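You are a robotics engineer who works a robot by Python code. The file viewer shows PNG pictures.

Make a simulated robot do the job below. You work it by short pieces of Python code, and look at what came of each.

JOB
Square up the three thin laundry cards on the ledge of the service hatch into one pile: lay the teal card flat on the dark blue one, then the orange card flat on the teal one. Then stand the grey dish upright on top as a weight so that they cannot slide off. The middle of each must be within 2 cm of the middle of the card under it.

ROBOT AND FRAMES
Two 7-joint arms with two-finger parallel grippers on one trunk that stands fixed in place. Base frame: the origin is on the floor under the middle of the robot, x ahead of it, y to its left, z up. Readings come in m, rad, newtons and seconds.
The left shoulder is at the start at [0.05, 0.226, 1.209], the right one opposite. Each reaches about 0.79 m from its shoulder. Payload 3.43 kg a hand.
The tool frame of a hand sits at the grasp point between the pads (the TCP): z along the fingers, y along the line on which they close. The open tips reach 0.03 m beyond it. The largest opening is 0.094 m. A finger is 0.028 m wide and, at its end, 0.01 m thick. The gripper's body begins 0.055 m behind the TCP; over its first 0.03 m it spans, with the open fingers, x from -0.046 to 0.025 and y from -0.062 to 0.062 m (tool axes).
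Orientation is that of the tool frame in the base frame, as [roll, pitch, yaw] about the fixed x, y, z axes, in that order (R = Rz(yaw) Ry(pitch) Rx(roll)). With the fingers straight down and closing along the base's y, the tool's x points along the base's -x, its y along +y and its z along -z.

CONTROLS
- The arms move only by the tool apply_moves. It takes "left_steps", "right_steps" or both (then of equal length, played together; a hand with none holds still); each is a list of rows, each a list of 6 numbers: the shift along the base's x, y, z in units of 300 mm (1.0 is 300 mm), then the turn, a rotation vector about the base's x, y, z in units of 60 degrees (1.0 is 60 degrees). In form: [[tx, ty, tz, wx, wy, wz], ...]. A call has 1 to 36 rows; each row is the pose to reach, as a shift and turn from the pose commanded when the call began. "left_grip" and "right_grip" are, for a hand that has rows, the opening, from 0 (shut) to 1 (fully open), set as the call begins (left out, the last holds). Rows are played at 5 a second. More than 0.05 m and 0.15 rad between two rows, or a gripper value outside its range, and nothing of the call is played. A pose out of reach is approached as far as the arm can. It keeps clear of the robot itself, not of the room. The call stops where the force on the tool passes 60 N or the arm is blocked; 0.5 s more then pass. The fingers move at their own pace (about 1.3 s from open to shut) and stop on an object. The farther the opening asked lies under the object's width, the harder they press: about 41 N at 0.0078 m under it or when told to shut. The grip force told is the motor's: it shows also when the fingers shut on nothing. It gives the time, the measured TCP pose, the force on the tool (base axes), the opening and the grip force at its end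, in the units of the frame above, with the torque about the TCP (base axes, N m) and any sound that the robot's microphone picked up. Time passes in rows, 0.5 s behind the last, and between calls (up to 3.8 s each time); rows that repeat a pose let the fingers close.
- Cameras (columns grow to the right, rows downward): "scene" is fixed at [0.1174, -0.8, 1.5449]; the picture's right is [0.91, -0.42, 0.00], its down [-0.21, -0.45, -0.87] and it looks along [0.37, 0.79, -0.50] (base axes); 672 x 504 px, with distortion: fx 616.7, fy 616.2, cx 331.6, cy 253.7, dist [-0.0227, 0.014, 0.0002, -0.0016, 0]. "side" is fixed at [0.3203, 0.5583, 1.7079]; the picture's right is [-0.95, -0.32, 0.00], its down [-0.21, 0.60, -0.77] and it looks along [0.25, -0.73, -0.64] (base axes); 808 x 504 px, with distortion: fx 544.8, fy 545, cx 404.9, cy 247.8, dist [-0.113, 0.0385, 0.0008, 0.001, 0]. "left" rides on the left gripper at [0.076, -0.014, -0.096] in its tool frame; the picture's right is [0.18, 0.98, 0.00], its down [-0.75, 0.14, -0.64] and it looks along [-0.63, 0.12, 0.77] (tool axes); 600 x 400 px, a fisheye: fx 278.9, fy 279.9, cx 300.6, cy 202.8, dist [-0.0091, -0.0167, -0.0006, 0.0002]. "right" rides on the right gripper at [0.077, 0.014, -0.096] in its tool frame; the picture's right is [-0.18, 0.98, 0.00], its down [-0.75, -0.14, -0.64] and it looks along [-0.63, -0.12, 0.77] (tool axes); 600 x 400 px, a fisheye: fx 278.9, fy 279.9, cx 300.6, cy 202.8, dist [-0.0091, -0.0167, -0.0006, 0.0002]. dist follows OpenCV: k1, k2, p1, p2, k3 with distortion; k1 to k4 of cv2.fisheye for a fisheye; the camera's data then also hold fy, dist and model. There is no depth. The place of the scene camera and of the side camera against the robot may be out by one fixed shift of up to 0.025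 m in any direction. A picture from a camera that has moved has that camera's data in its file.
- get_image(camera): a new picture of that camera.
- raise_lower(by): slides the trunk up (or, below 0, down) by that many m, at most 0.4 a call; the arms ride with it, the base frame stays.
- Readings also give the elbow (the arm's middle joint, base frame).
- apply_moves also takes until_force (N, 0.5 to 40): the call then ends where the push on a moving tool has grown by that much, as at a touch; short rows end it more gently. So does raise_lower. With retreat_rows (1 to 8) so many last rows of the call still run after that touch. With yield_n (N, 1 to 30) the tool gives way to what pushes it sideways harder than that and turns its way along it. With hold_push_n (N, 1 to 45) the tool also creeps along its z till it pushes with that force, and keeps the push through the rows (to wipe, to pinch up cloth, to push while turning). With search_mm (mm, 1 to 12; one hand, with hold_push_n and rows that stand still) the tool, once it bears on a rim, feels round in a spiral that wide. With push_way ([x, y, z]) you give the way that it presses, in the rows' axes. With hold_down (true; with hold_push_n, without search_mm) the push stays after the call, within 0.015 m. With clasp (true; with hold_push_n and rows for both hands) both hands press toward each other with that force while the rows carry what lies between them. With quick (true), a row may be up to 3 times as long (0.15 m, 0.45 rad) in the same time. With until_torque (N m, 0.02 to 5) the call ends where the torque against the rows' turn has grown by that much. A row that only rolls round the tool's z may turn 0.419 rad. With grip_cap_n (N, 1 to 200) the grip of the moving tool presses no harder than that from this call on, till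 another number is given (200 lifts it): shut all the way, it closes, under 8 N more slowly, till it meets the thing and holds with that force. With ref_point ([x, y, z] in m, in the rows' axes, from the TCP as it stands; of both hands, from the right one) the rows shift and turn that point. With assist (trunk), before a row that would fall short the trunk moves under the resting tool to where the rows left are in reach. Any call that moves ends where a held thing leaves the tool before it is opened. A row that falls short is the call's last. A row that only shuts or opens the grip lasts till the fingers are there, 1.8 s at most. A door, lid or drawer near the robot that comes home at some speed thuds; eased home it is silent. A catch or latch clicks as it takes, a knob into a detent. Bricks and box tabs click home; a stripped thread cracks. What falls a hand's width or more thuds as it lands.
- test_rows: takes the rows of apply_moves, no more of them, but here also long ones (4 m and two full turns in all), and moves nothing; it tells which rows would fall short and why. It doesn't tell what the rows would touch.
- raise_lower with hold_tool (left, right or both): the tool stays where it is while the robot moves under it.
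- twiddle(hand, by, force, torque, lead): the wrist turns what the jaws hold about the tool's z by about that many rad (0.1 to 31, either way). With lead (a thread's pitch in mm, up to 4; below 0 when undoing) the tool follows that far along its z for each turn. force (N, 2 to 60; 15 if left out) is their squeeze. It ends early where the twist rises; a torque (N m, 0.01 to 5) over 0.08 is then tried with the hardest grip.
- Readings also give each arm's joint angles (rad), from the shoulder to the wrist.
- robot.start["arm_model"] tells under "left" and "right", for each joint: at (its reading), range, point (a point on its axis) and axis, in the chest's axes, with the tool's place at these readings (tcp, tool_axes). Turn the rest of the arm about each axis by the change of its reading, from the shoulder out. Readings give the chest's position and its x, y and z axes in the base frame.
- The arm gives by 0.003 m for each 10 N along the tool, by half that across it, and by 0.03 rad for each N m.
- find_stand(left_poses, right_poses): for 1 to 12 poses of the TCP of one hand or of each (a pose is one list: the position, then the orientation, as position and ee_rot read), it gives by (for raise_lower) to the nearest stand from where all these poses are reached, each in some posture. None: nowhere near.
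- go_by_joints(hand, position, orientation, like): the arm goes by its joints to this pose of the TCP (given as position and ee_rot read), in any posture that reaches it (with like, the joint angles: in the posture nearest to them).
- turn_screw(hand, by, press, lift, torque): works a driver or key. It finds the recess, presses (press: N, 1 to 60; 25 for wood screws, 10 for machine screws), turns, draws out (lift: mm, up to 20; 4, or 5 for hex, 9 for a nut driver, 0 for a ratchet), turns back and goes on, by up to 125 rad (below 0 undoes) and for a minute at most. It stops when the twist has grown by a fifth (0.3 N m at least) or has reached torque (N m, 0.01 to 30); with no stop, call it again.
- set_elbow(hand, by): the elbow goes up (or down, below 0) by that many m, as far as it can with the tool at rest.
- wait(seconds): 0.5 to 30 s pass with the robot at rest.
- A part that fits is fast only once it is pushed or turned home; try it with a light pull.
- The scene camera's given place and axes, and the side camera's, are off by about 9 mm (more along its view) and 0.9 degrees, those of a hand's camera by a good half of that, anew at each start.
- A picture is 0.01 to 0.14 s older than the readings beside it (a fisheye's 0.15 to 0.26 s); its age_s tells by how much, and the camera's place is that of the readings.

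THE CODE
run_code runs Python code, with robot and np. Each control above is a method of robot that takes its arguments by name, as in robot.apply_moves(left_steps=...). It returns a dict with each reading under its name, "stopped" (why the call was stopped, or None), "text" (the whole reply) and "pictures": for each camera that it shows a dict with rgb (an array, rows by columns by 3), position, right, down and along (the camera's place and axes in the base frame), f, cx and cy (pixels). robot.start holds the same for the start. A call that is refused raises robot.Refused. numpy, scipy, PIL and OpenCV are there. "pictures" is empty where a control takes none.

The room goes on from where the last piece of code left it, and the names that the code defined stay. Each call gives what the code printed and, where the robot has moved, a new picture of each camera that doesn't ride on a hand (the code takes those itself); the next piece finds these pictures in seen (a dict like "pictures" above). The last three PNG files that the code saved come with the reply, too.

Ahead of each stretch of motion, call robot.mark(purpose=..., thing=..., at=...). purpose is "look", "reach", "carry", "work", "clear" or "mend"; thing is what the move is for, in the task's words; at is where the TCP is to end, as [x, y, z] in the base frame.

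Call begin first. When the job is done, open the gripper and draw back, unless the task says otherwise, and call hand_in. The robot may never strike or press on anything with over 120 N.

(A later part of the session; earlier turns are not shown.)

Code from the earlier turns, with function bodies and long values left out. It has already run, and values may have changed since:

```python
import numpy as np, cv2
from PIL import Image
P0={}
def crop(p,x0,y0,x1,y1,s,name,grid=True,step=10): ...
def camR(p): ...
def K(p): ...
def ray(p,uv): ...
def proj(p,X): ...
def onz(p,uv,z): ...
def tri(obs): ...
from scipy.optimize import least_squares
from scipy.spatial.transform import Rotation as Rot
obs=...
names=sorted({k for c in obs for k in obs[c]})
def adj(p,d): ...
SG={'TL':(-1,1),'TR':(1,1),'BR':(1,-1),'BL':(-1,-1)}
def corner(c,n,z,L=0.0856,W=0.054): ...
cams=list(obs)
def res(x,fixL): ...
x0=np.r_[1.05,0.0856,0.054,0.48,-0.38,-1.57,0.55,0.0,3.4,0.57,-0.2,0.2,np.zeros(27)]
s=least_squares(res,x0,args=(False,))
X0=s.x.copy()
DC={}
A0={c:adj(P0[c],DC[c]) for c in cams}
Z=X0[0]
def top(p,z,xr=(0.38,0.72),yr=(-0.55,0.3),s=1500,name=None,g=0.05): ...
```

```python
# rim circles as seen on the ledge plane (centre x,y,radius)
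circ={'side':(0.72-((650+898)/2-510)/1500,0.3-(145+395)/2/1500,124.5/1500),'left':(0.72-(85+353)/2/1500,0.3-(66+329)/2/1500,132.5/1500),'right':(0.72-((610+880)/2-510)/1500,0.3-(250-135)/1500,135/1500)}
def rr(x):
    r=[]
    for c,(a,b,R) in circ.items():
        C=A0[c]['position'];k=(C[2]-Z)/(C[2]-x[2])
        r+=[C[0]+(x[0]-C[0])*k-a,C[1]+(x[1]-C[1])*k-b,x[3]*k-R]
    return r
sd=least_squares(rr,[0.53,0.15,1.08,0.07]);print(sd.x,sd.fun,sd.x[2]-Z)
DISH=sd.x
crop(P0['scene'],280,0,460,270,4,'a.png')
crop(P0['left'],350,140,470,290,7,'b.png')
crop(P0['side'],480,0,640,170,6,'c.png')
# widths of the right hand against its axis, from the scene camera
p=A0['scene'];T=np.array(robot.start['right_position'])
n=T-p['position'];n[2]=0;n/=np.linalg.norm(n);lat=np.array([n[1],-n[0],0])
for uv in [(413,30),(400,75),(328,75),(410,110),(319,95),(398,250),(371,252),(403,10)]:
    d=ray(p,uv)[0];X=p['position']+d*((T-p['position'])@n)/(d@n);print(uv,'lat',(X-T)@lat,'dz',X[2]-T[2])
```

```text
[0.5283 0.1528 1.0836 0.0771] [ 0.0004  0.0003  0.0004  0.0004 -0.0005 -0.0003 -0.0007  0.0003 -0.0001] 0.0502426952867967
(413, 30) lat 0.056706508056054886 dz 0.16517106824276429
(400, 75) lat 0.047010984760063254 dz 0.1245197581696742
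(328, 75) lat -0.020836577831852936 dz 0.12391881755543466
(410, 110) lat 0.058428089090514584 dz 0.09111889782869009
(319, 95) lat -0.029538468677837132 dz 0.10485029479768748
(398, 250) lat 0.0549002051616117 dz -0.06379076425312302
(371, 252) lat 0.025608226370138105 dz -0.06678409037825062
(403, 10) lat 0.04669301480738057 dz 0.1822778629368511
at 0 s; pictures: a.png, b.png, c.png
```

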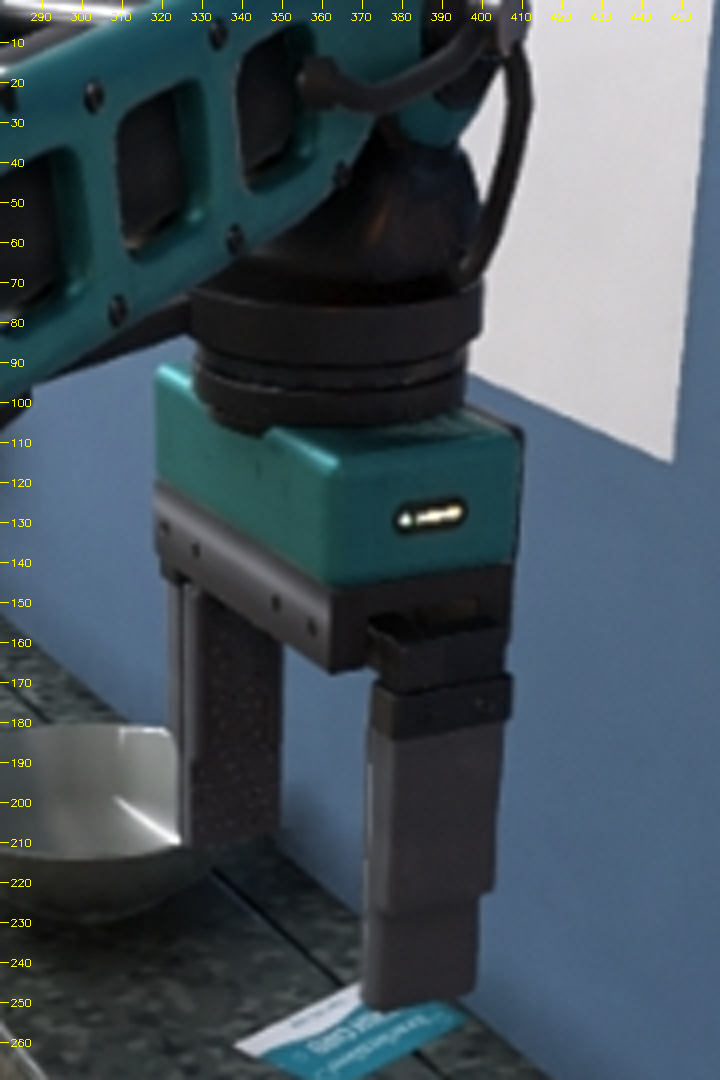

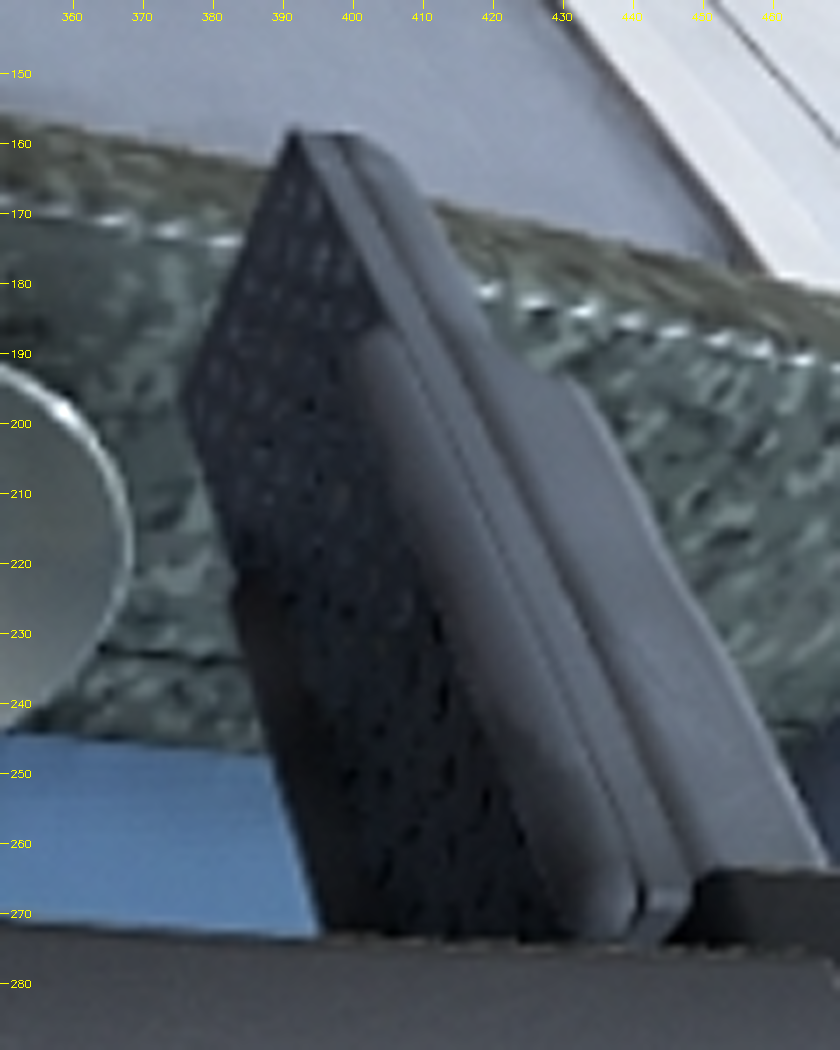

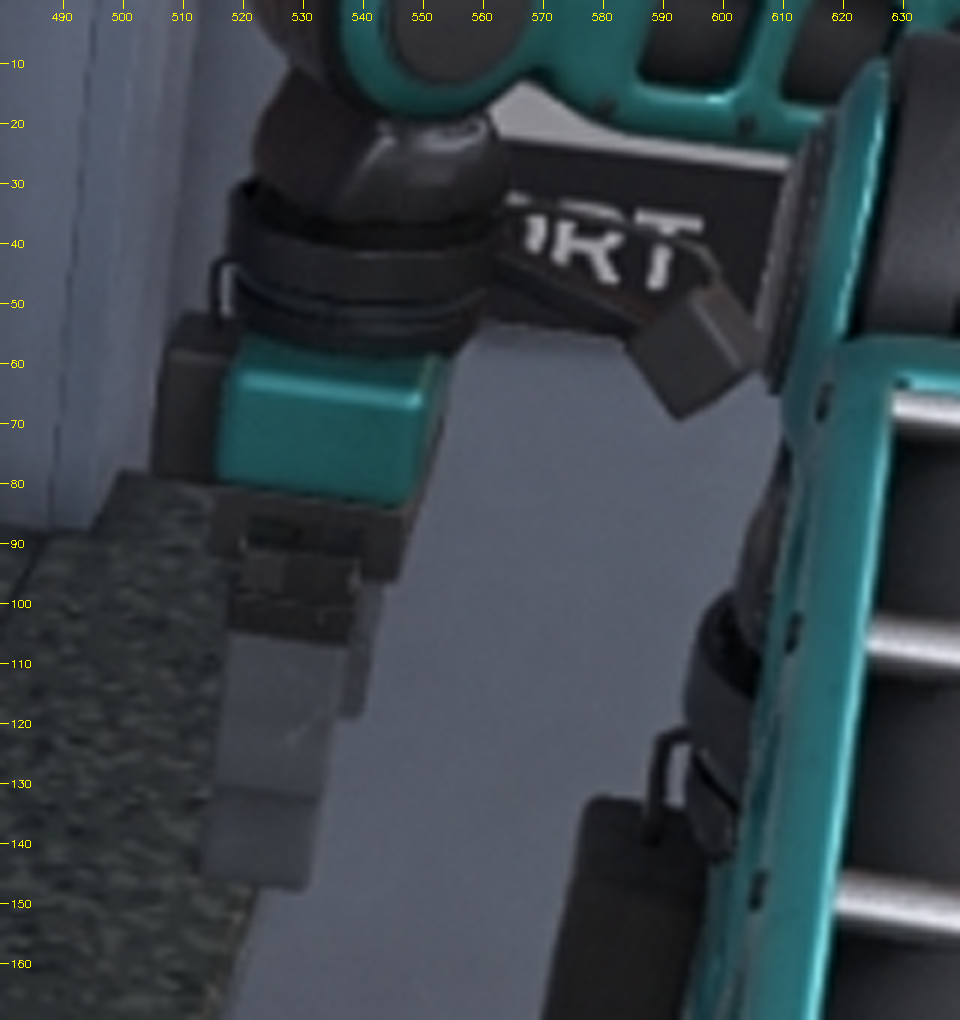

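```python
def Rm(rpy): return Rot.from_euler('xyz',rpy).as_matrix()
st=robot.start
def toolpt(h,v,s=st): return np.array(s[h+'_position'])+Rm(s[h+'_ee_rot'])@np.array(v)
known=[('scene',toolpt('right',[0.0135,-0.0565,0.03]),(371.5,252.3),1.0),('scene',toolpt('right',[-0.0135,-0.0565,0.03]),(398.3,247.5),1.0),
('scene',toolpt('right',[-0.014,0.047,0.03]),(349,208.5),1.5),
('side',toolpt('right',[-0.0135,0.0565,0.03]),(512.5,145.7),0.8),('side',toolpt('right',[0.0135,0.0565,0.03]),(530.5,147.7),0.8),
('left',toolpt('left',[0.014,0.047,0.03]),(391.3,157.8),1.5),('left',toolpt('left',[0.014,-0.047,0.03]),(210.7,128.5),1.5),('left',toolpt('left',[-0.014,0.047,0.03]),(375,196),1.5),
('right',toolpt('right',[0.014,0.047,0.03]),(373.8,134.5),1.5),('right',toolpt('right',[0.014,-0.047,0.03]),(207,165),1.5),('right',toolpt('right',[-0.014,-0.047,0.03]),(222.5,202),2)]
for c,X,uv,w in known: print(c,proj(P0[c],X)[0]-uv,proj(A0[c],X)[0]-uv)
def getd(x,i):
    d=x[15+6*i:21+6*i].copy()
    if i<2:d[:3]+=x[12:15]
    return d
def res2(x,fx):
    r=list(res(x,fx))
    for c,X,uv,w in known: r+=list((proj(adj(P0[c],getd(x,cams.index(c))),X)[0]-uv)/w)
    return np.array(r)
for fx in [True,False]:
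    s=least_squares(res2,X0,args=(fx,)); sd=np.sqrt(np.diag(np.linalg.inv(s.jac.T@s.jac)))
    print(s.cost,s.x[:15],sd[:15]); print(s.x[15:].reshape(4,6))
X1=s.x.copy();Z=X1[0];DC={c:getd(X1,i) for i,c in enumerate(cams)};A0={c:adj(P0[c],DC[c]) for c in cams}
Image.fromarray(np.vstack([top(A0['scene'],Z),top(A0['side'],Z)])).save('a.png')
Image.fromarray(np.vstack([top(A0['left'],Z),top(A0['right'],Z)])).save('b.png')
```

```text
scene [11.5096 -9.5801] [-9.9036 -5.3059]
scene [  8.6232 -10.2776] [-12.8425  -6.0147]
scene [ 10.3383 -10.7899] [-8.7695 -5.8763]
side [-4.3168 11.6045] [ 6.0874 -0.264 ]
side [-5.956  12.4274] [4.8245 0.5625]
left [-3.0755 -2.2276] [-1.3735  0.7756]
left [ 0.2588 -2.4072] [-1.8099  0.3468]
left [-3.3797 -0.2934] [-2.1751  3.2638]
right [15.5382 -8.2435] [10.3989 -8.5259]
right [ 5.322  -9.1985] [ 4.7262 -9.6606]
right [ 6.4846 -6.2405] [ 5.5061 -7.5764]
41.57247405518993 [ 1.0436  0.086   0.054   0.4806 -0.4154 -1.6157  0.5635 -0.0227  3.4787
  0.5883 -0.211   0.2358  0.0063 -0.0055 -0.0077] [0.0011 0.0002 0.0002 0.0009 0.001  0.0045 0.0012 0.0009 0.005  0.0011
 0.0009 0.0067 0.0043 0.0042 0.0045]
[[ 0.0032  0.0133  0.0071  0.0079 -0.0042 -0.0106]
 [-0.0016 -0.0147 -0.009   0.0177 -0.0045  0.0005]
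 [ 0.0014 -0.0012 -0.002   0.0045  0.0092 -0.0033]
 [-0.0063  0.0062  0.0048  0.0083  0.0011 -0.0006]]
39.270169493055334 [ 1.0418  0.0868  0.0544  0.4816 -0.4168 -1.6161  0.5649 -0.0224  3.4785
  0.5901 -0.2114  0.2355  0.0042 -0.0053 -0.0046] [0.0015 0.0005 0.0003 0.0011 0.0012 0.0045 0.0014 0.0009 0.005  0.0014
 0.0009 0.0067 0.0045 0.0042 0.0048]
[[ 0.0021  0.0106  0.0076  0.0047 -0.0051 -0.0122]
 [-0.001  -0.0119 -0.0087  0.0195 -0.0058  0.0013]
 [ 0.0013 -0.0013 -0.0018  0.0055  0.0095 -0.0027]
 [-0.0064  0.0065  0.0045  0.0066  0.0002 -0.0015]]
at 0 s; pictures: a.png, b.png
```

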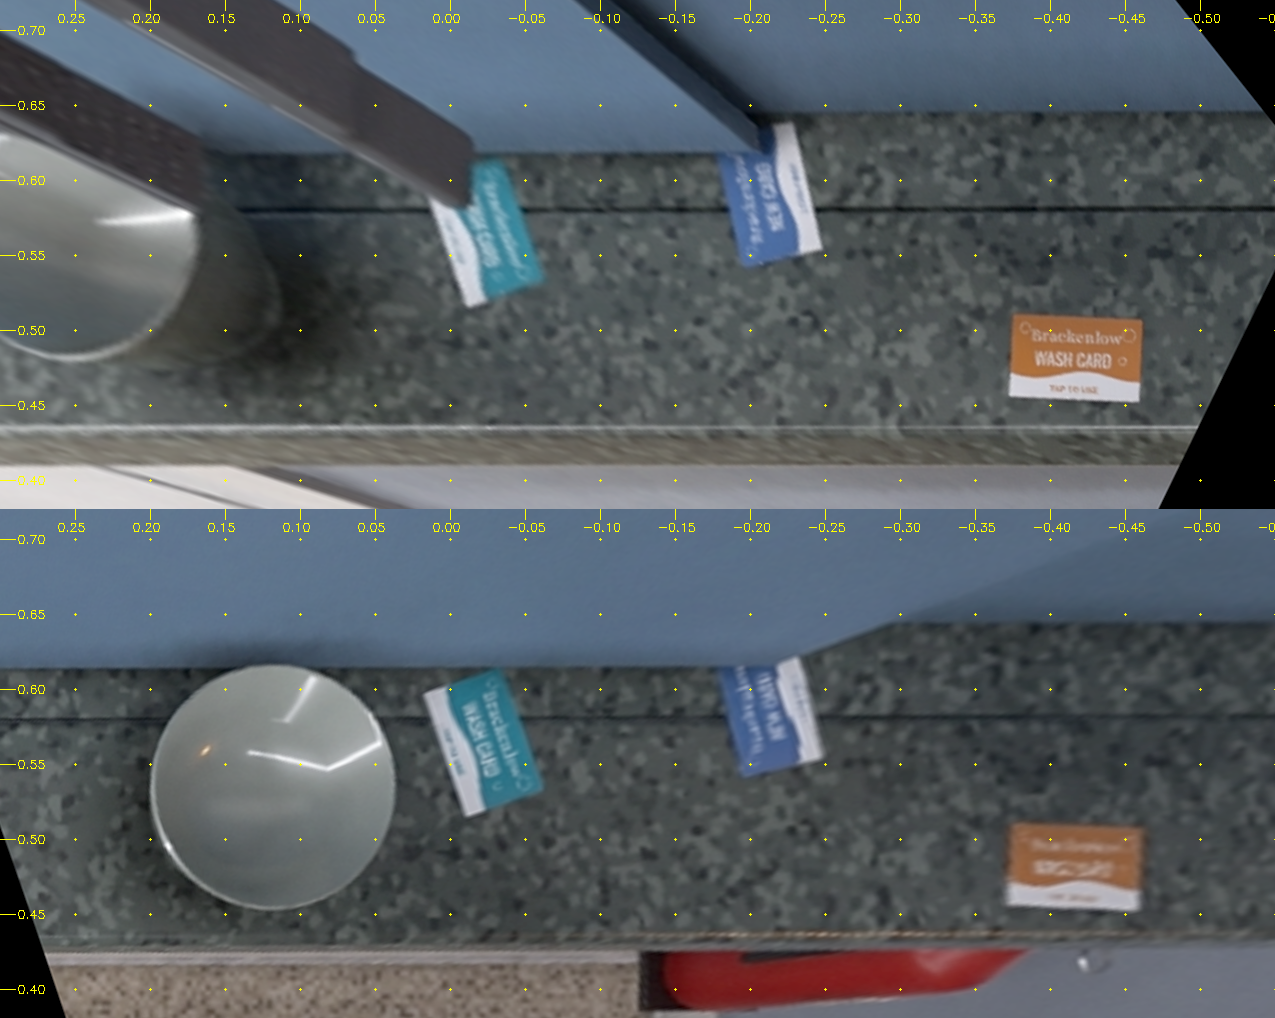

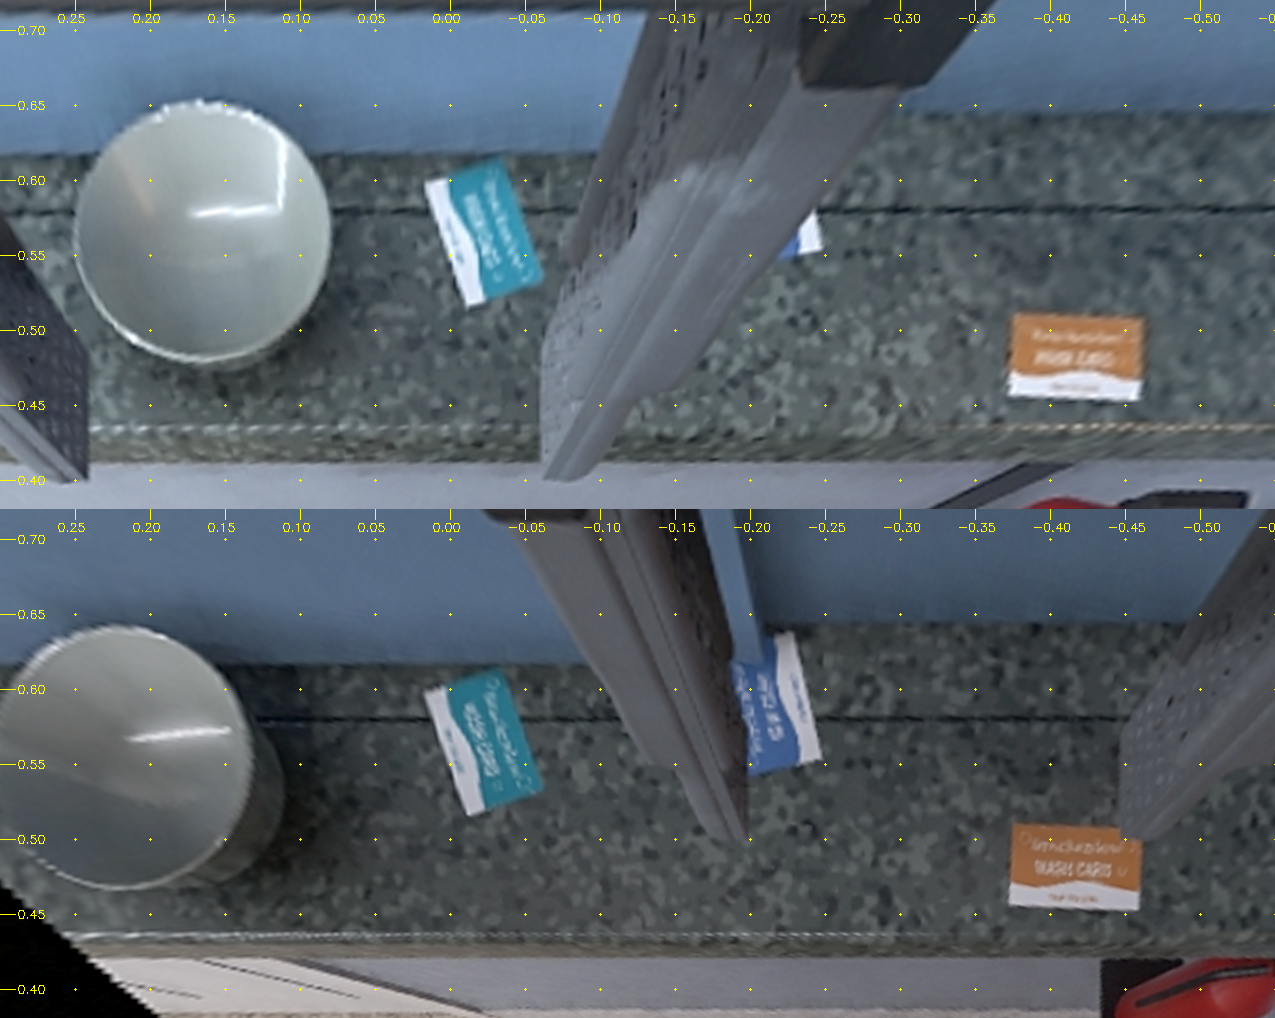

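```python
from scipy.interpolate import CubicSpline, PchipInterpolator
RD=np.diag([-1.,1,-1])
def Rz(a): return Rot.from_euler('z',a).as_matrix()
def Ry(a): return Rot.from_euler('y',a).as_matrix()
def Rx(a): return Rot.from_euler('x',a).as_matrix()
def down(psi): return Rz(psi)@RD
LAST=dict(robot.start)
CMD={h:(np.array(LAST[h+'_position'],float),Rm(LAST[h+'_ee_rot'])) for h in ['left','right']}
def rv(R): return Rot.from_matrix(R).as_rotvec()
def path(h,wps,v=0.03,w=0.10,nmin=2,n=None):
    p0,R0=CMD[h]
    Q=np.array([np.zeros(6)]+[np.r_[np.array(p)-p0,rv(R@R0.T)] for p,R in wps])
    d=np.maximum(np.linalg.norm(np.diff(Q[:,:3],axis=0),axis=1)/v,np.linalg.norm(np.diff(Q[:,3:],axis=0),axis=1)/w)+1e-6
    t=np.r_[0,np.cumsum(d)];f=PchipInterpolator(t,Q)
    if n is None: n=max(nmin,int(np.ceil(t[-1]*1.2)))
    u=np.arange(1,n+1)/n; u=0.35*u+0.65*(3*u**2-2*u**3)
    q=f(u*t[-1]); return np.c_[q[:,:3]/0.3,q[:,3:]/np.radians(60)].tolist()
def show(r,h):
    print('t',r['time'],'stop',r['stopped'],'pos',r[h+'_position'],'rot',r[h+'_ee_rot'],'F',r[h+'_contact_force'],'M',r[h+'_moment'],'w',r[h+'_gripper_width'],'g',r[h+'_grip_force'],[ (k,r[k]) for k in r if 'sound' in k or 'mean' in k])
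def go(h,wps,grip=None,v=0.03,w=0.10,nmin=2,hold=0,**kw):
    global LAST
    rows=path(h,wps,v,w,nmin); rows+= [rows[-1]]*hold
    a={h+'_steps':rows}
    if grip is not None:a[h+'_grip']=min(1,grip/0.094)
    r=robot.apply_moves(**a,**kw); LAST=r
    if r['stopped'] or 'hold_push_n' in kw: CMD[h]=(np.array(r[h+'_position'],float),wps[-1][1])
    else: CMD[h]=(np.array(wps[-1][0],float),wps[-1][1])
    show(r,h); return r
def test(h,wps):
    p0,R0=CMD[h]
    rows=[list(np.r_[(np.array(p)-p0)/0.3,rv(R@R0.T)/np.radians(60)]) for p,R in wps]
    print(robot.test_rows(**{h+'_steps':rows})['text'])
D=np.radians
test('right',[([0.538,-0.223,1.10],down(D(13.5))),([0.55,-0.22,1.073],down(D(13.5))),([0.506,-0.231,1.073],down(D(13.5))),([0.535,-0.033,1.10],down(D(19.3))),([0.538,-0.032,1.073],down(D(19.3))),([0.515,-0.228,1.08],down(D(13.5))),([0.481,-0.416,1.10],down(D(87.4))),([0.481,-0.416,1.073],down(D(87.4))),([0.535,-0.225,1.08],down(D(13.5))),([0.52,0.075,1.10],Rx(D(30))@RD),([0.53,-0.30,1.10],Rx(D(30))@RD)])
```

```text
right hand would fall short: row 2, 4, 5, 6, 10, 11 (row 2: joint 1, 2 at its end (1 is at the shoulder); short by 0.011 m and 0.0 rad; another posture of the arm reaches the last pose; with assist the robot looks for a place from which the rows are in reach)
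at 0 s; pictures: scene, side
```

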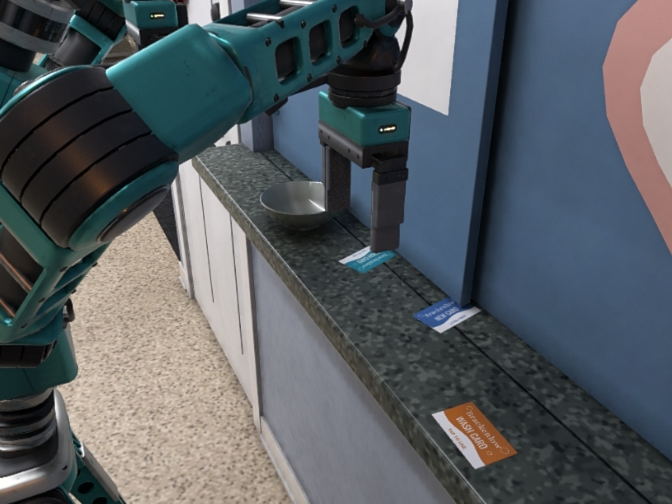

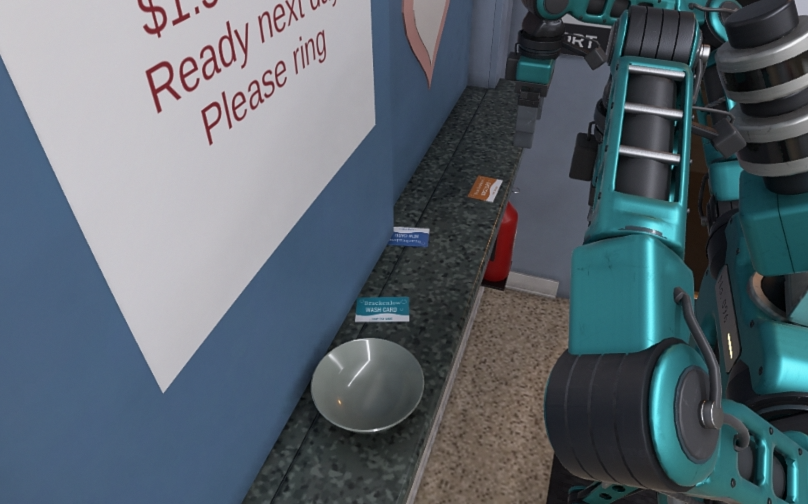

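```python
AM=robot.start['arm_model']
CH=np.array(robot.start['chest position'])
def fk(h,q,dz=0,full=False):
    m=AM[h];R=np.eye(3);t=np.zeros(3);pts=[];axs=[]
    for i in range(7):
        a=np.array(m['axis'][i]);a=a/np.linalg.norm(a);p=np.array(m['point'][i])
        pts.append(R@p+t+CH+[0,0,dz]);axs.append(R@a)
        Ri=cv2.Rodrigues(a*(q[i]-m['at'][i]))[0]
        t=R@(p-Ri@p)+t;R=R@Ri
    P=R@np.array(m['tcp'])+t+CH+[0,0,dz];RR=R@np.array(m['tool_axes']).T
    return (P,RR,np.array(pts),np.array(axs)) if full else (P,RR)
def ik(h,p,R,q0,dz=0,wq=0.002):
    rg=np.array(AM[h]['range'])
    def f(q):
        P,RR=fk(h,q,dz);m=np.minimum(q-rg[:,0],rg[:,1]-q)
        return np.r_[P-p,0.2*rv(RR@R.T),wq*(q-q0),0.02*np.maximum(0,0.25-m)]
    s=least_squares(f,np.clip(q0,rg[:,0]+1e-3,rg[:,1]-1e-3),bounds=(rg[:,0],rg[:,1]))
    return s.x,np.linalg.norm(s.fun[:6]),np.minimum(s.x-rg[:,0],rg[:,1]-s.x).min()
W=[([0.538,-0.223,1.10],down(D(13.5))),([0.55,-0.22,1.073],down(D(13.5))),([0.506,-0.231,1.073],down(D(13.5))),([0.538,-0.032,1.073],down(D(19.3))),([0.515,-0.228,1.08],down(D(13.5))),([0.481,-0.416,1.073],down(D(87.4))),([0.535,-0.225,1.08],down(D(13.5))),([0.52,0.075,1.10],Rx(D(30))@RD),([0.53,-0.30,1.10],Rx(D(30))@RD)]
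for dz in [0,-0.08,-0.15,-0.22]:
    q=np.array(AM['right']['at']);print('dz',dz)
    for p,R in W:
        q,e,m=ik('right',np.array(p),R,q,dz);print(p,np.round(q,2),'err %.4f marg %.2f'%(e,m),fk('right',q,dz,True)[2][3].round(2))
print('other')
q=np.array([1.5,0.6,-1.2,1.2,-0.6,1.7,-1.0])
for p,R in W:
    q,e,m=ik('right',np.array(p),R,q,0);print(p,np.round(q,2),'err %.4f marg %.2f'%(e,m),fk('right',q,0,True)[2][3].round(2))
WL=[([0.538,-0.032,1.073],down(D(19.3))),([0.515,-0.228,1.075],down(D(13.5))),([0.52,0.225,1.10],Rx(D(-30))@RD),([0.53,-0.15,1.10],Rx(D(-30))@RD)]
for dz in [0,-0.08,-0.15]:
    q=np.array(AM['left']['at']);print('left dz',dz)
    for p,R in WL:
        q,e,m=ik('left',np.array(p),R,q,dz);print(p,np.round(q,2),'err %.4f marg %.2f'%(e,m),fk('left',q,dz,True)[2][3].round(2))
```

```text
dz 0
[0.538, -0.223, 1.1] [-1.08  2.57  1.02  1.34  2.03 -1.42  0.38] err 0.0009 marg 0.00 [ 0.29 -0.38  1.32]
[0.55, -0.22, 1.073] [-1.15  2.57  1.04  1.32  1.98 -1.37  0.38] err 0.0058 marg 0.00 [ 0.3  -0.38  1.31]
[0.506, -0.231, 1.073] [-1.02  2.5   0.91  1.53  2.03 -1.31  0.44] err 0.0004 marg 0.07 [ 0.27 -0.4   1.33]
[0.538, -0.032, 1.073] [-1.15  2.57  1.19  1.69  1.88 -1.08  0.69] err 0.0959 marg 0.00 [ 0.3  -0.38  1.31]
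[0.515, -0.228, 1.08] [-1.03  2.52  0.93  1.48  2.04 -1.33  0.42] err 0.0005 marg 0.05 [ 0.28 -0.39  1.33]
[0.481, -0.416, 1.073] [-0.91  2.13  0.77  1.45  1.93 -1.4  -1.25] err 0.0000 marg 0.24 [ 0.2  -0.48  1.3 ]
[0.535, -0.225, 1.08] [-1.08  2.57  0.96  1.37  2.05 -1.35  0.38] err 0.0007 marg 0.00 [ 0.29 -0.38  1.32]
[0.52, 0.075, 1.1] [-1.15  2.57  1.18  1.78  2.15 -0.64  0.99] err 0.1055 marg 0.00 [ 0.3  -0.38  1.31]
[0.53, -0.3, 1.1] [-0.98  2.34  0.71  1.23  2.63 -1.28  0.06] err 0.0003 marg 0.17 [ 0.24 -0.43  1.32]
dz -0.08
[0.538, -0.223, 1.1] [-1.08  2.57  1.27  1.23  1.96 -1.68  0.37] err 0.0016 marg 0.00 [ 0.29 -0.38  1.25]
[0.55, -0.22, 1.073] [-1.15  2.57  1.29  1.22  1.91 -1.64  0.38] err 0.0044 marg 0.00 [ 0.29 -0.38  1.23]
[0.506, -0.231, 1.073] [-0.98  2.48  1.09  1.45  2.04 -1.54  0.43] err 0.0003 marg 0.08 [ 0.26 -0.4   1.26]
[0.538, -0.032, 1.073] [-1.15  2.57  1.38  1.62  1.9  -1.29  0.68] err 0.0929 marg 0.00 [ 0.29 -0.38  1.23]
[0.515, -0.228, 1.08] [-0.99  2.51  1.1   1.39  2.04 -1.56  0.41] err 0.0004 marg 0.05 [ 0.27 -0.39  1.26]
[0.481, -0.416, 1.073] [-0.9   2.13  1.01  1.36  1.89 -1.66 -1.26] err 0.0000 marg 0.25 [ 0.19 -0.48  1.23]
[0.535, -0.225, 1.08] [-1.03  2.57  1.12  1.28  2.03 -1.58  0.36] err 0.0007 marg 0.00 [ 0.28 -0.38  1.26]
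[0.52, 0.075, 1.1] [-1.15  2.57  1.36  1.7   2.16 -0.81  1.04] err 0.0993 marg 0.00 [ 0.29 -0.38  1.23]
[0.53, -0.3, 1.1] [-0.94  2.35  0.89  1.13  2.55 -1.49  0.17] err 0.0002 marg 0.21 [ 0.24 -0.43  1.25]
dz -0.15
[0.538, -0.223, 1.1] [-1.09  2.57  1.52  1.15  1.86 -1.87  0.38] err 0.0142 marg 0.00 [ 0.29 -0.38  1.18]
[0.55, -0.22, 1.073] [-1.15  2.57  1.52  1.16  1.82 -1.82  0.38] err 0.0152 marg 0.00 [ 0.29 -0.38  1.17]
[0.506, -0.231, 1.073] [-0.96  2.51  1.25  1.31  2.02 -1.75  0.41] err 0.0004 marg 0.05 [ 0.26 -0.39  1.2 ]
[0.538, -0.032, 1.073] [-1.15  2.57  1.55  1.56  1.9  -1.44  0.68] err 0.1002 marg 0.00 [ 0.29 -0.38  1.17]
[0.515, -0.228, 1.08] [-0.97  2.55  1.25  1.24  2.03 -1.77  0.38] err 0.0005 marg 0.01 [ 0.27 -0.38  1.2 ]
[0.481, -0.416, 1.073] [-0.76  2.24  0.94  1.22  1.99 -1.77 -1.32] err 0.0001 marg 0.23 [ 0.2  -0.46  1.2 ]
[0.535, -0.225, 1.08] [-1.1   2.57  1.46  1.17  1.88 -1.84  0.38] err 0.0067 marg 0.00 [ 0.29 -0.38  1.18]
[0.52, 0.075, 1.1] [-1.15  2.57  1.52  1.64  2.16 -0.93  1.07] err 0.1043 marg 0.00 [ 0.29 -0.38  1.17]
[0.53, -0.3, 1.1] [-0.95  2.39  1.1   0.96  2.47 -1.7   0.25] err 0.0003 marg 0.17 [ 0.25 -0.42  1.19]
dz -0.22
[0.538, -0.223, 1.1] [-0.99  2.57  1.55  1.1   1.88 -1.93  0.35] err 0.0367 marg 0.00 [ 0.27 -0.38  1.13]
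[0.55, -0.22, 1.073] [-1.05  2.57  1.55  1.11  1.85 -1.88  0.35] err 0.0353 marg 0.00 [ 0.28 -0.38  1.12]
[0.506, -0.231, 1.073] [-0.98  2.57  1.48  1.14  1.94 -1.96  0.38] err 0.0065 marg 0.00 [ 0.27 -0.38  1.14]
[0.538, -0.032, 1.073] [-1.04  2.57  1.57  1.5   1.98 -1.49  0.65] err 0.1147 marg 0.00 [ 0.28 -0.38  1.12]
[0.515, -0.228, 1.08] [-1.    2.57  1.53  1.13  1.91 -1.96  0.38] err 0.0148 marg 0.00 [ 0.27 -0.38  1.13]
[0.481, -0.416, 1.073] [-0.65  2.4   0.8   1.    2.13 -1.86 -1.45] err 0.0004 marg 0.14 [ 0.2  -0.42  1.17]
[0.535, -0.225, 1.08] [-1.02  2.57  1.54  1.11  1.88 -1.92  0.36] err 0.0273 marg 0.00 [ 0.28 -0.38  1.13]
[0.52, 0.075, 1.1] [-1.07  2.57  1.57  1.58  2.23 -1.    1.08] err 0.1171 marg 0.00 [ 0.28 -0.38  1.12]
[0.53, -0.3, 1.1] [-0.92  2.53  1.17  0.68  2.47 -1.9   0.24] err 0.0013 marg 0.03 [ 0.26 -0.39  1.14]
other
[0.538, -0.223, 1.1] [ 1.72  0.65 -1.54  1.33 -1.48  1.71 -2.68] err 0.0000 marg 0.30 [ 0.3  -0.39  1.25]
[0.55, -0.22, 1.073] [ 1.67  0.62 -1.56  1.28 -1.51  1.66 -2.71] err 0.0000 marg 0.29 [ 0.31 -0.39  1.24]
[0.506, -0.231, 1.073] [ 1.68  0.76 -1.55  1.53 -1.5   1.66 -2.6 ] err 0.0000 marg 0.34 [ 0.28 -0.42  1.23]
[0.538, -0.032, 1.073] [ 1.67  0.17 -1.55  1.12 -1.5   1.64 -2.53] err 0.0000 marg 0.36 [ 0.35 -0.26  1.24]
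[0.515, -0.228, 1.08] [ 1.69  0.73 -1.55  1.48 -1.49  1.68 -2.62] err 0.0000 marg 0.33 [ 0.29 -0.41  1.24]
[0.481, -0.416, 1.073] [ 2.32  0.94 -2.57  2.08 -1.98  1.16 -3.  ] err 0.1751 marg 0.00 [ 0.2  -0.47  1.32]
[0.535, -0.225, 1.08] [ 2.04  0.58 -2.15  1.37 -1.12  1.38 -2.75] err 0.0000 marg 0.25 [ 0.29 -0.38  1.32]
[0.52, 0.075, 1.1] [ 1.88  0.15 -1.89  1.2  -0.85  1.02 -2.28] err 0.0000 marg 0.55 [ 0.34 -0.25  1.3 ]
[0.53, -0.3, 1.1] [ 1.59  0.93 -1.41  1.23 -1.12  1.58 -2.81] err 0.0002 marg 0.20 [ 0.25 -0.46  1.22]
left dz 0
[0.538, -0.032, 1.073] [ 1.78 -0.04 -1.77  0.91 -1.28  1.54 -1.87] err 0.0000 marg 0.36 [0.35 0.19 1.27]
[0.515, -0.228, 1.075] [ 1.69 -0.4  -1.57  0.68 -1.48  1.43 -1.82] err 0.0560 marg 0.00 [0.32 0.09 1.24]
[0.52, 0.225, 1.1] [ 1.52  0.87 -1.3   1.4  -1.2   1.52 -2.59] err 0.0000 marg 0.41 [0.26 0.44 1.2 ]
[0.53, -0.15, 1.1] [ 1.61 -0.1  -1.42  0.88 -1.34  1.28 -2.19] err 0.0000 marg 0.30 [0.35 0.17 1.22]
left dz -0.08
[0.538, -0.032, 1.073] [ 1.9  -0.09 -1.71  0.79 -1.22  1.68 -1.93] err 0.0001 marg 0.31 [0.34 0.18 1.22]
[0.515, -0.228, 1.075] [ 1.86 -0.4  -1.57  0.64 -1.33  1.5  -1.84] err 0.0624 marg 0.00 [0.31 0.09 1.21]
[0.52, 0.225, 1.1] [ 1.71  0.82 -1.34  1.31 -1.11  1.64 -2.55] err 0.0000 marg 0.37 [0.27 0.43 1.16]
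[0.53, -0.15, 1.1] [ 1.78 -0.15 -1.42  0.74 -1.2   1.38 -2.22] err 0.0001 marg 0.25 [0.34 0.16 1.2 ]
left dz -0.15
[0.538, -0.032, 1.073] [ 2.04 -0.2  -1.85  0.53 -1.02  1.79 -2.08] err 0.0005 marg 0.20 [0.31 0.15 1.19]
[0.515, -0.228, 1.075] [ 2.   -0.4  -1.57  0.59 -1.22  1.55 -1.87] err 0.0728 marg 0.00 [0.3  0.09 1.17]
[0.52, 0.225, 1.1] [ 1.88  0.75 -1.38  1.16 -1.04  1.76 -2.54] err 0.0000 marg 0.25 [0.27 0.42 1.13]
[0.53, -0.15, 1.1] [ 1.96 -0.27 -1.5   0.46 -1.    1.51 -2.32] err 0.0008 marg 0.13 [0.32 0.13 1.17]
at 0 s; pictures: none, as the robot has not moved
```

```python
qa=np.array(AM['right']['at'])
for tgt in [[0.47,-0.24,1.17],[0.50,-0.232,1.15]]:
    qb,e,m=ik('right',np.array(tgt),down(D(13.5)),np.array([1.72,0.65,-1.54,1.33,1.66,-1.71,0.46]));print(tgt,qb,e,m)
    for u in np.linspace(0,1,11):
        P,R,pts,_=fk('right',qa+(qb-qa)*u,0,True);print(round(u,1),P.round(3),R[:,2].round(2),'elbow',pts[3].round(2),'wrist',pts[5].round(2))
q=qb
for p,R in W:
    q,e,m=ik('right',np.array(p),R,q,0);print(p,np.round(q,2),'err %.4f marg %.2f'%(e,m),fk('right',q,0,True)[2][3].round(2))
```

```text
[0.47, -0.24, 1.17] [ 1.9856  0.8092 -1.6706  1.5939  1.863  -1.7646  0.5633] 1.4267863285878827e-05 0.24254356888619433
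0.0 [ 0.399 -0.291  1.288] [ 0.  0. -1.] elbow [ 0.14 -0.43  1.42] wrist [ 0.4  -0.29  1.48]
0.1 [ 0.377 -0.374  1.294] [ 0.08  0.06 -1.  ] elbow [ 0.09 -0.46  1.4 ] wrist [ 0.36 -0.39  1.48]
0.2 [ 0.353 -0.436  1.276] [ 0.13  0.16 -0.98] elbow [ 0.05 -0.49  1.36] wrist [ 0.33 -0.47  1.46]
0.3 [ 0.339 -0.471  1.238] [ 0.16  0.27 -0.95] elbow [ 0.03 -0.51  1.31] wrist [ 0.31 -0.52  1.42]
0.4 [ 0.343 -0.477  1.194] [ 0.16  0.39 -0.91] elbow [ 0.04 -0.53  1.26] wrist [ 0.31 -0.55  1.37]
0.5 [ 0.363 -0.456  1.156] [ 0.12  0.48 -0.87] elbow [ 0.06 -0.53  1.22] wrist [ 0.34 -0.55  1.32]
0.6 [ 0.392 -0.414  1.132] [ 0.06  0.52 -0.85] elbow [ 0.1  -0.53  1.2 ] wrist [ 0.38 -0.51  1.29]
0.7 [ 0.421 -0.362  1.125] [-0.01  0.5  -0.87] elbow [ 0.15 -0.51  1.19] wrist [ 0.42 -0.46  1.29]
0.8 [ 0.443 -0.31   1.131] [-0.06  0.4  -0.91] elbow [ 0.2  -0.49  1.21] wrist [ 0.46 -0.39  1.3 ]
0.9 [ 0.459 -0.267  1.146] [-0.06  0.23 -0.97] elbow [ 0.24 -0.47  1.25] wrist [ 0.47 -0.31  1.33]
1.0 [ 0.47 -0.24  1.17] [ 0.  0. -1.] elbow [ 0.26 -0.43  1.3 ] wrist [ 0.47 -0.24  1.36]
[0.5, -0.232, 1.15] [ 1.8761  0.737  -1.6048  1.479   1.7823 -1.7611  0.5228] 8.194594851350147e-06 0.24599913163712372
0.0 [ 0.399 -0.291  1.288] [ 0.  0. -1.] elbow [ 0.14 -0.43  1.42] wrist [ 0.4  -0.29  1.48]
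0.1 [ 0.38  -0.377  1.294] [ 0.08  0.07 -0.99] elbow [ 0.09 -0.46  1.4 ] wrist [ 0.36 -0.39  1.48]
0.2 [ 0.358 -0.443  1.273] [ 0.14  0.16 -0.98] elbow [ 0.06 -0.49  1.36] wrist [ 0.33 -0.47  1.46]
0.3 [ 0.346 -0.481  1.232] [ 0.17  0.27 -0.95] elbow [ 0.04 -0.51  1.31] wrist [ 0.31 -0.53  1.41]
0.4 [ 0.351 -0.488  1.184] [ 0.16  0.39 -0.91] elbow [ 0.05 -0.53  1.26] wrist [ 0.32 -0.56  1.36]
0.5 [ 0.373 -0.467  1.141] [ 0.13  0.48 -0.87] elbow [ 0.07 -0.53  1.21] wrist [ 0.35 -0.56  1.31]
0.6 [ 0.405 -0.425  1.113] [ 0.06  0.52 -0.85] elbow [ 0.11 -0.52  1.19] wrist [ 0.39 -0.52  1.27]
0.7 [ 0.438 -0.37   1.103] [-0.02  0.5  -0.87] elbow [ 0.16 -0.51  1.18] wrist [ 0.44 -0.47  1.27]
0.8 [ 0.465 -0.314  1.107] [-0.07  0.4  -0.91] elbow [ 0.21 -0.48  1.19] wrist [ 0.48 -0.39  1.28]
0.9 [ 0.485 -0.265  1.124] [-0.07  0.23 -0.97] elbow [ 0.25 -0.45  1.23] wrist [ 0.5  -0.31  1.31]
1.0 [ 0.5   -0.232  1.15 ] [ 0.  0. -1.] elbow [ 0.28 -0.42  1.28] wrist [ 0.5  -0.23  1.34]
[0.538, -0.223, 1.1] [ 1.78  0.65 -1.64  1.33  1.72 -1.66  0.45] err 0.0000 marg 0.35 [ 0.3  -0.39  1.26]
[0.55, -0.22, 1.073] [ 1.73  0.62 -1.66  1.28  1.7  -1.61  0.43] err 0.0000 marg 0.40 [ 0.31 -0.39  1.25]
[0.506, -0.231, 1.073] [ 1.75  0.76 -1.66  1.53  1.7  -1.61  0.53] err 0.0000 marg 0.40 [ 0.28 -0.42  1.25]
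[0.538, -0.032, 1.073] [ 1.72  0.17 -1.64  1.12  1.72 -1.6   0.61] err 0.0000 marg 0.41 [ 0.35 -0.26  1.25]
[0.515, -0.228, 1.08] [ 1.75  0.73 -1.65  1.48  1.7  -1.63  0.51] err 0.0000 marg 0.38 [ 0.29 -0.41  1.25]
[0.481, -0.416, 1.073] [ 1.76  1.12 -1.66  1.45  1.64 -1.66 -1.2 ] err 0.0000 marg 0.35 [ 0.2  -0.49  1.24]
[0.535, -0.225, 1.08] [ 1.76  0.67 -1.68  1.37  1.72 -1.61  0.46] err 0.0000 marg 0.39 [ 0.3  -0.4   1.25]
[0.52, 0.075, 1.1] [ 1.64  0.18 -1.5   1.2   1.88 -1.23  0.99] err 0.0000 marg 0.58 [ 0.35 -0.26  1.23]
[0.53, -0.3, 1.1] [ 1.59  0.93 -1.42  1.23  2.03 -1.57  0.33] err 0.0000 marg 0.43 [ 0.25 -0.46  1.22]
at 0 s; pictures: none, as the robot has not moved
```

```python
robot.mark(purpose='reach',thing='dark blue card',at=[0.55,-0.22,1.073])
for tgt in [[0.48,-0.237,1.17],[0.47,-0.27,1.17],[0.46,-0.30,1.17],[0.45,-0.33,1.17]]:
    R=down(D(13.5))
    qb,e,m=ik('right',np.array(tgt),R,np.array([1.72,0.65,-1.54,1.33,1.66,-1.71,0.46]))
    try:
        r=robot.go_by_joints(hand='right',position=tgt,orientation=Rot.from_matrix(R).as_euler('xyz').tolist(),like=qb.tolist())
        print(r['text']);LAST=r;CMD['right']=(np.array(tgt),R);break
    except robot.Refused as ex: print(tgt,'refused',ex)
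def pic(c): return robot.get_image(camera=c)['pictures'][c]
H1=pic('right');S1=LAST
Image.fromarray(H1['rgb']).resize((1200,800),Image.LANCZOS).save('r.png')
```

```text
time: 4.8
left_position: [0.278, 0.06, 1.346]
left_ee_rot: [-3.139, 0.001, -3.141]
left_contact_force: [-0.6, -0.1, 0.5]
left_moment: [0.0, -0.01, 0.01]
left_gripper_width: 0.0942
left_grip_force: 0.1
left_joint angles: [2.306, 0.394, -1.279, 1.669, -0.768, 1.977, -1.585]
left_elbow: [0.2601, 0.3248, 1.4047]
right_position: [0.4798, -0.2367, 1.169]
right_ee_rot: [-3.14, 0.004, -2.905]
right_contact_force: [-0.9, 0.2, -0.3]
right_moment: [0.02, -0.03, 0.01]
right_gripper_width: 0.0938
right_grip_force: 0.1
right_joint angles: [1.927, 0.785, -1.597, 1.552, 1.819, -1.798, 0.555]
right_elbow: [0.2609, -0.4227, 1.2859]
trunk travel left (down, up): [-0.237, 0.03]
chest position: [0.0, -0.0008, 1.2092]
chest axes: [[1.0, 0.0, 0.0], [0.0, 1.0, 0.0], [0.0, 0.0, 1.0]]
at 5 s; pictures: scene, side, r.png
```

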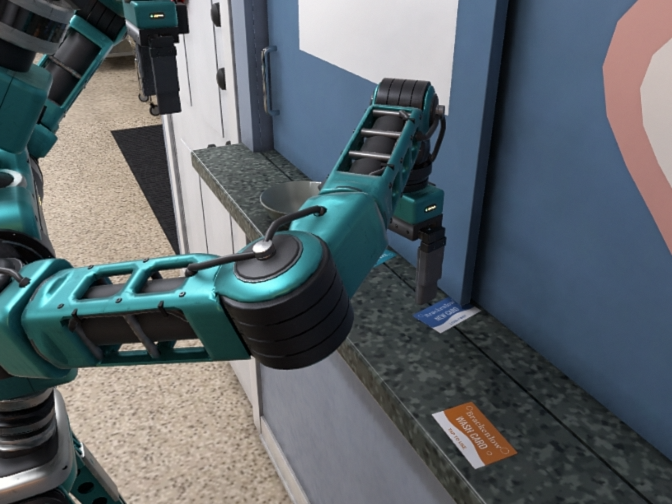

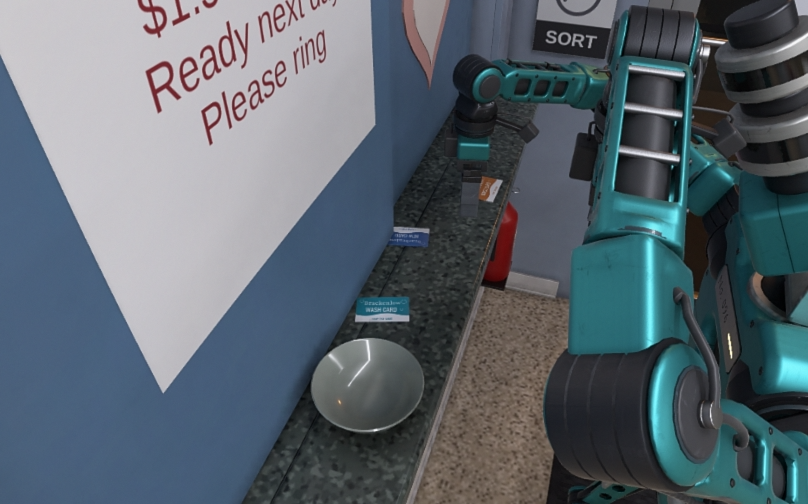

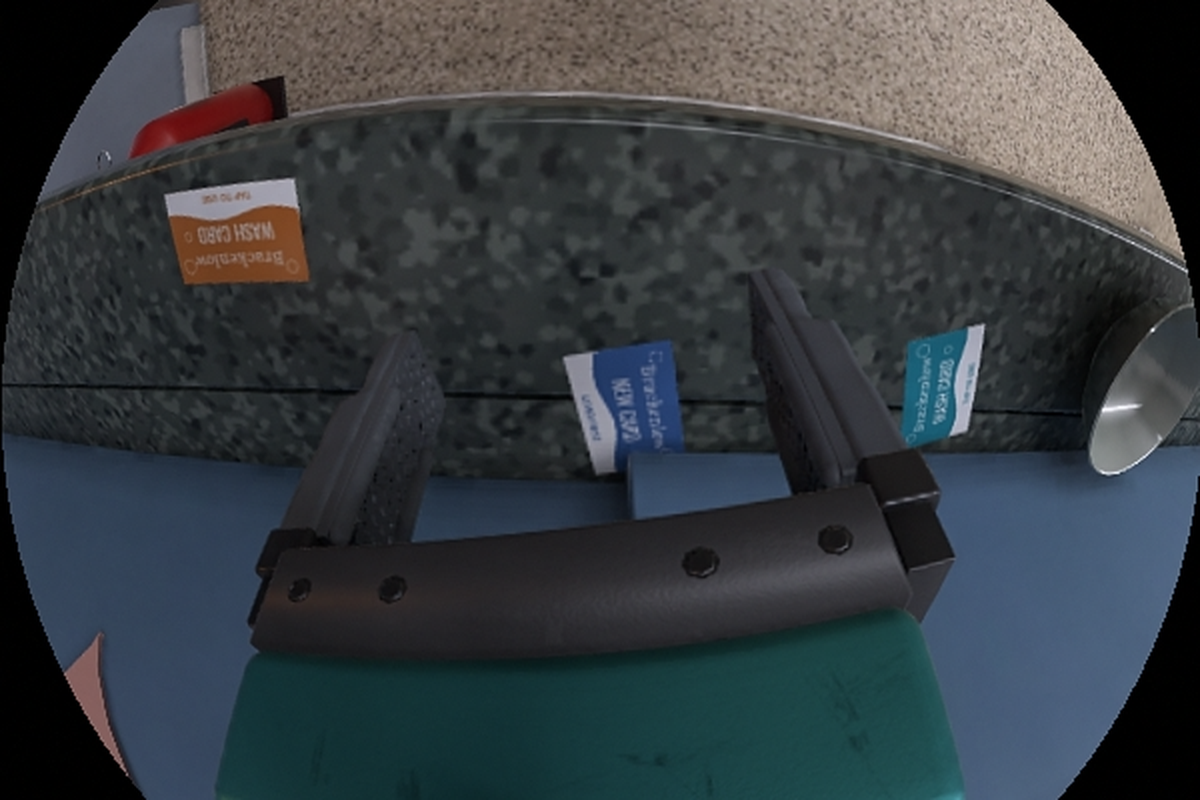

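```python
def adjh(p,d,c='right'):
    M=camR(p).T@camR(P0[c]); return adj(p,np.r_[M@d[:3],M@d[3:]])
h2=lambda u,v:((u+0.5)/2-0.5,(v+0.5)/2-0.5)
extra=[(H1,{'oBR':h2(163.5,194),'oBL':h2(294.5,177.5),'oTL':h2(310,281.5),'oTR':h2(184.5,284),'bBL':h2(563,356),'bTL':h2(671,340),'bBR':h2(595.5,474.5),'tTR':h2(908,341),'tBR':h2(985.5,323.5),'tBL':h2(968,432)})]
def res3(x,fx):
    r=list(res2(x,fx));z,L,W=x[:3]; cs={'o':x[3:6],'t':x[6:9],'b':x[9:12]}
    for p,ob in extra:
        q=adjh(p,getd(x,3))
        for n,uv in ob.items(): r+=list((proj(q,corner(cs[n[0]],n[1:],z,L,W))[0]-uv)/0.6)
    return np.array(r)
for fx in [True,False]:
    s=least_squares(res3,X1,args=(fx,)); sd=np.sqrt(np.diag(np.linalg.inv(s.jac.T@s.jac)))
    print(s.cost,s.x[:15],sd[:15]); print(s.x[15:].reshape(4,6)); print(s.fun[-20:]*0.6)
X1=s.x.copy();Z=X1[0];DC={c:getd(X1,i) for i,c in enumerate(cams)};A0={c:adj(P0[c],DC[c]) for c in cams}
top(adjh(H1,DC['right']),Z,name='a.png');
crop(seen['side'],420,30,560,250,5,'b.png')
```

```text
53.80216944217184 [ 1.0435  0.086   0.0541  0.4813 -0.4145 -1.6117  0.5631 -0.0211  3.481
  0.5886 -0.2095  0.2358  0.006  -0.0051 -0.0074] [0.001  0.0002 0.0002 0.0008 0.0008 0.0039 0.0009 0.0007 0.0046 0.0008
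 0.0007 0.0056 0.0043 0.0041 0.0045]
[[ 0.005   0.0124  0.0062  0.0084 -0.0051 -0.0073]
 [-0.0035 -0.0136 -0.0081  0.0182 -0.0041  0.0035]
 [ 0.0014 -0.0014 -0.0015  0.0054  0.0105 -0.0001]
 [-0.0073  0.0058  0.0052  0.0104 -0.0001  0.0014]]
[-0.3669 -0.4913 -0.6361 -0.4002 -0.495  -0.6459 -0.4386 -0.5216 -0.5443
  0.2417 -0.295  -0.2242 -0.3091 -0.3218 -0.164   0.6679  0.0306  0.2344
 -0.7007 -0.4683]
50.48989166208424 [ 1.042   0.0868  0.0545  0.4823 -0.4156 -1.6118  0.5643 -0.0207  3.4812
  0.5901 -0.2096  0.2358  0.0041 -0.005  -0.0047] [0.0012 0.0004 0.0003 0.0009 0.0009 0.0039 0.001  0.0007 0.0046 0.001
 0.0007 0.0056 0.0044 0.0041 0.0046]
[[ 0.0042  0.0098  0.0066  0.0057 -0.0059 -0.0084]
 [-0.0032 -0.0111 -0.0078  0.0197 -0.0051  0.0045]
 [ 0.0013 -0.0015 -0.0012  0.0063  0.011   0.0007]
 [-0.0072  0.0057  0.0047  0.0095 -0.0009  0.0013]]
[-0.387  -0.4453 -0.438  -0.349  -0.2732 -0.5551 -0.4192 -0.4658 -0.6414
  0.2091 -0.3193 -0.2434 -0.3392 -0.2193 -0.4319  0.5411 -0.0931  0.1017
 -0.8546 -0.3896]
at 5 s; pictures: a.png, b.png
```

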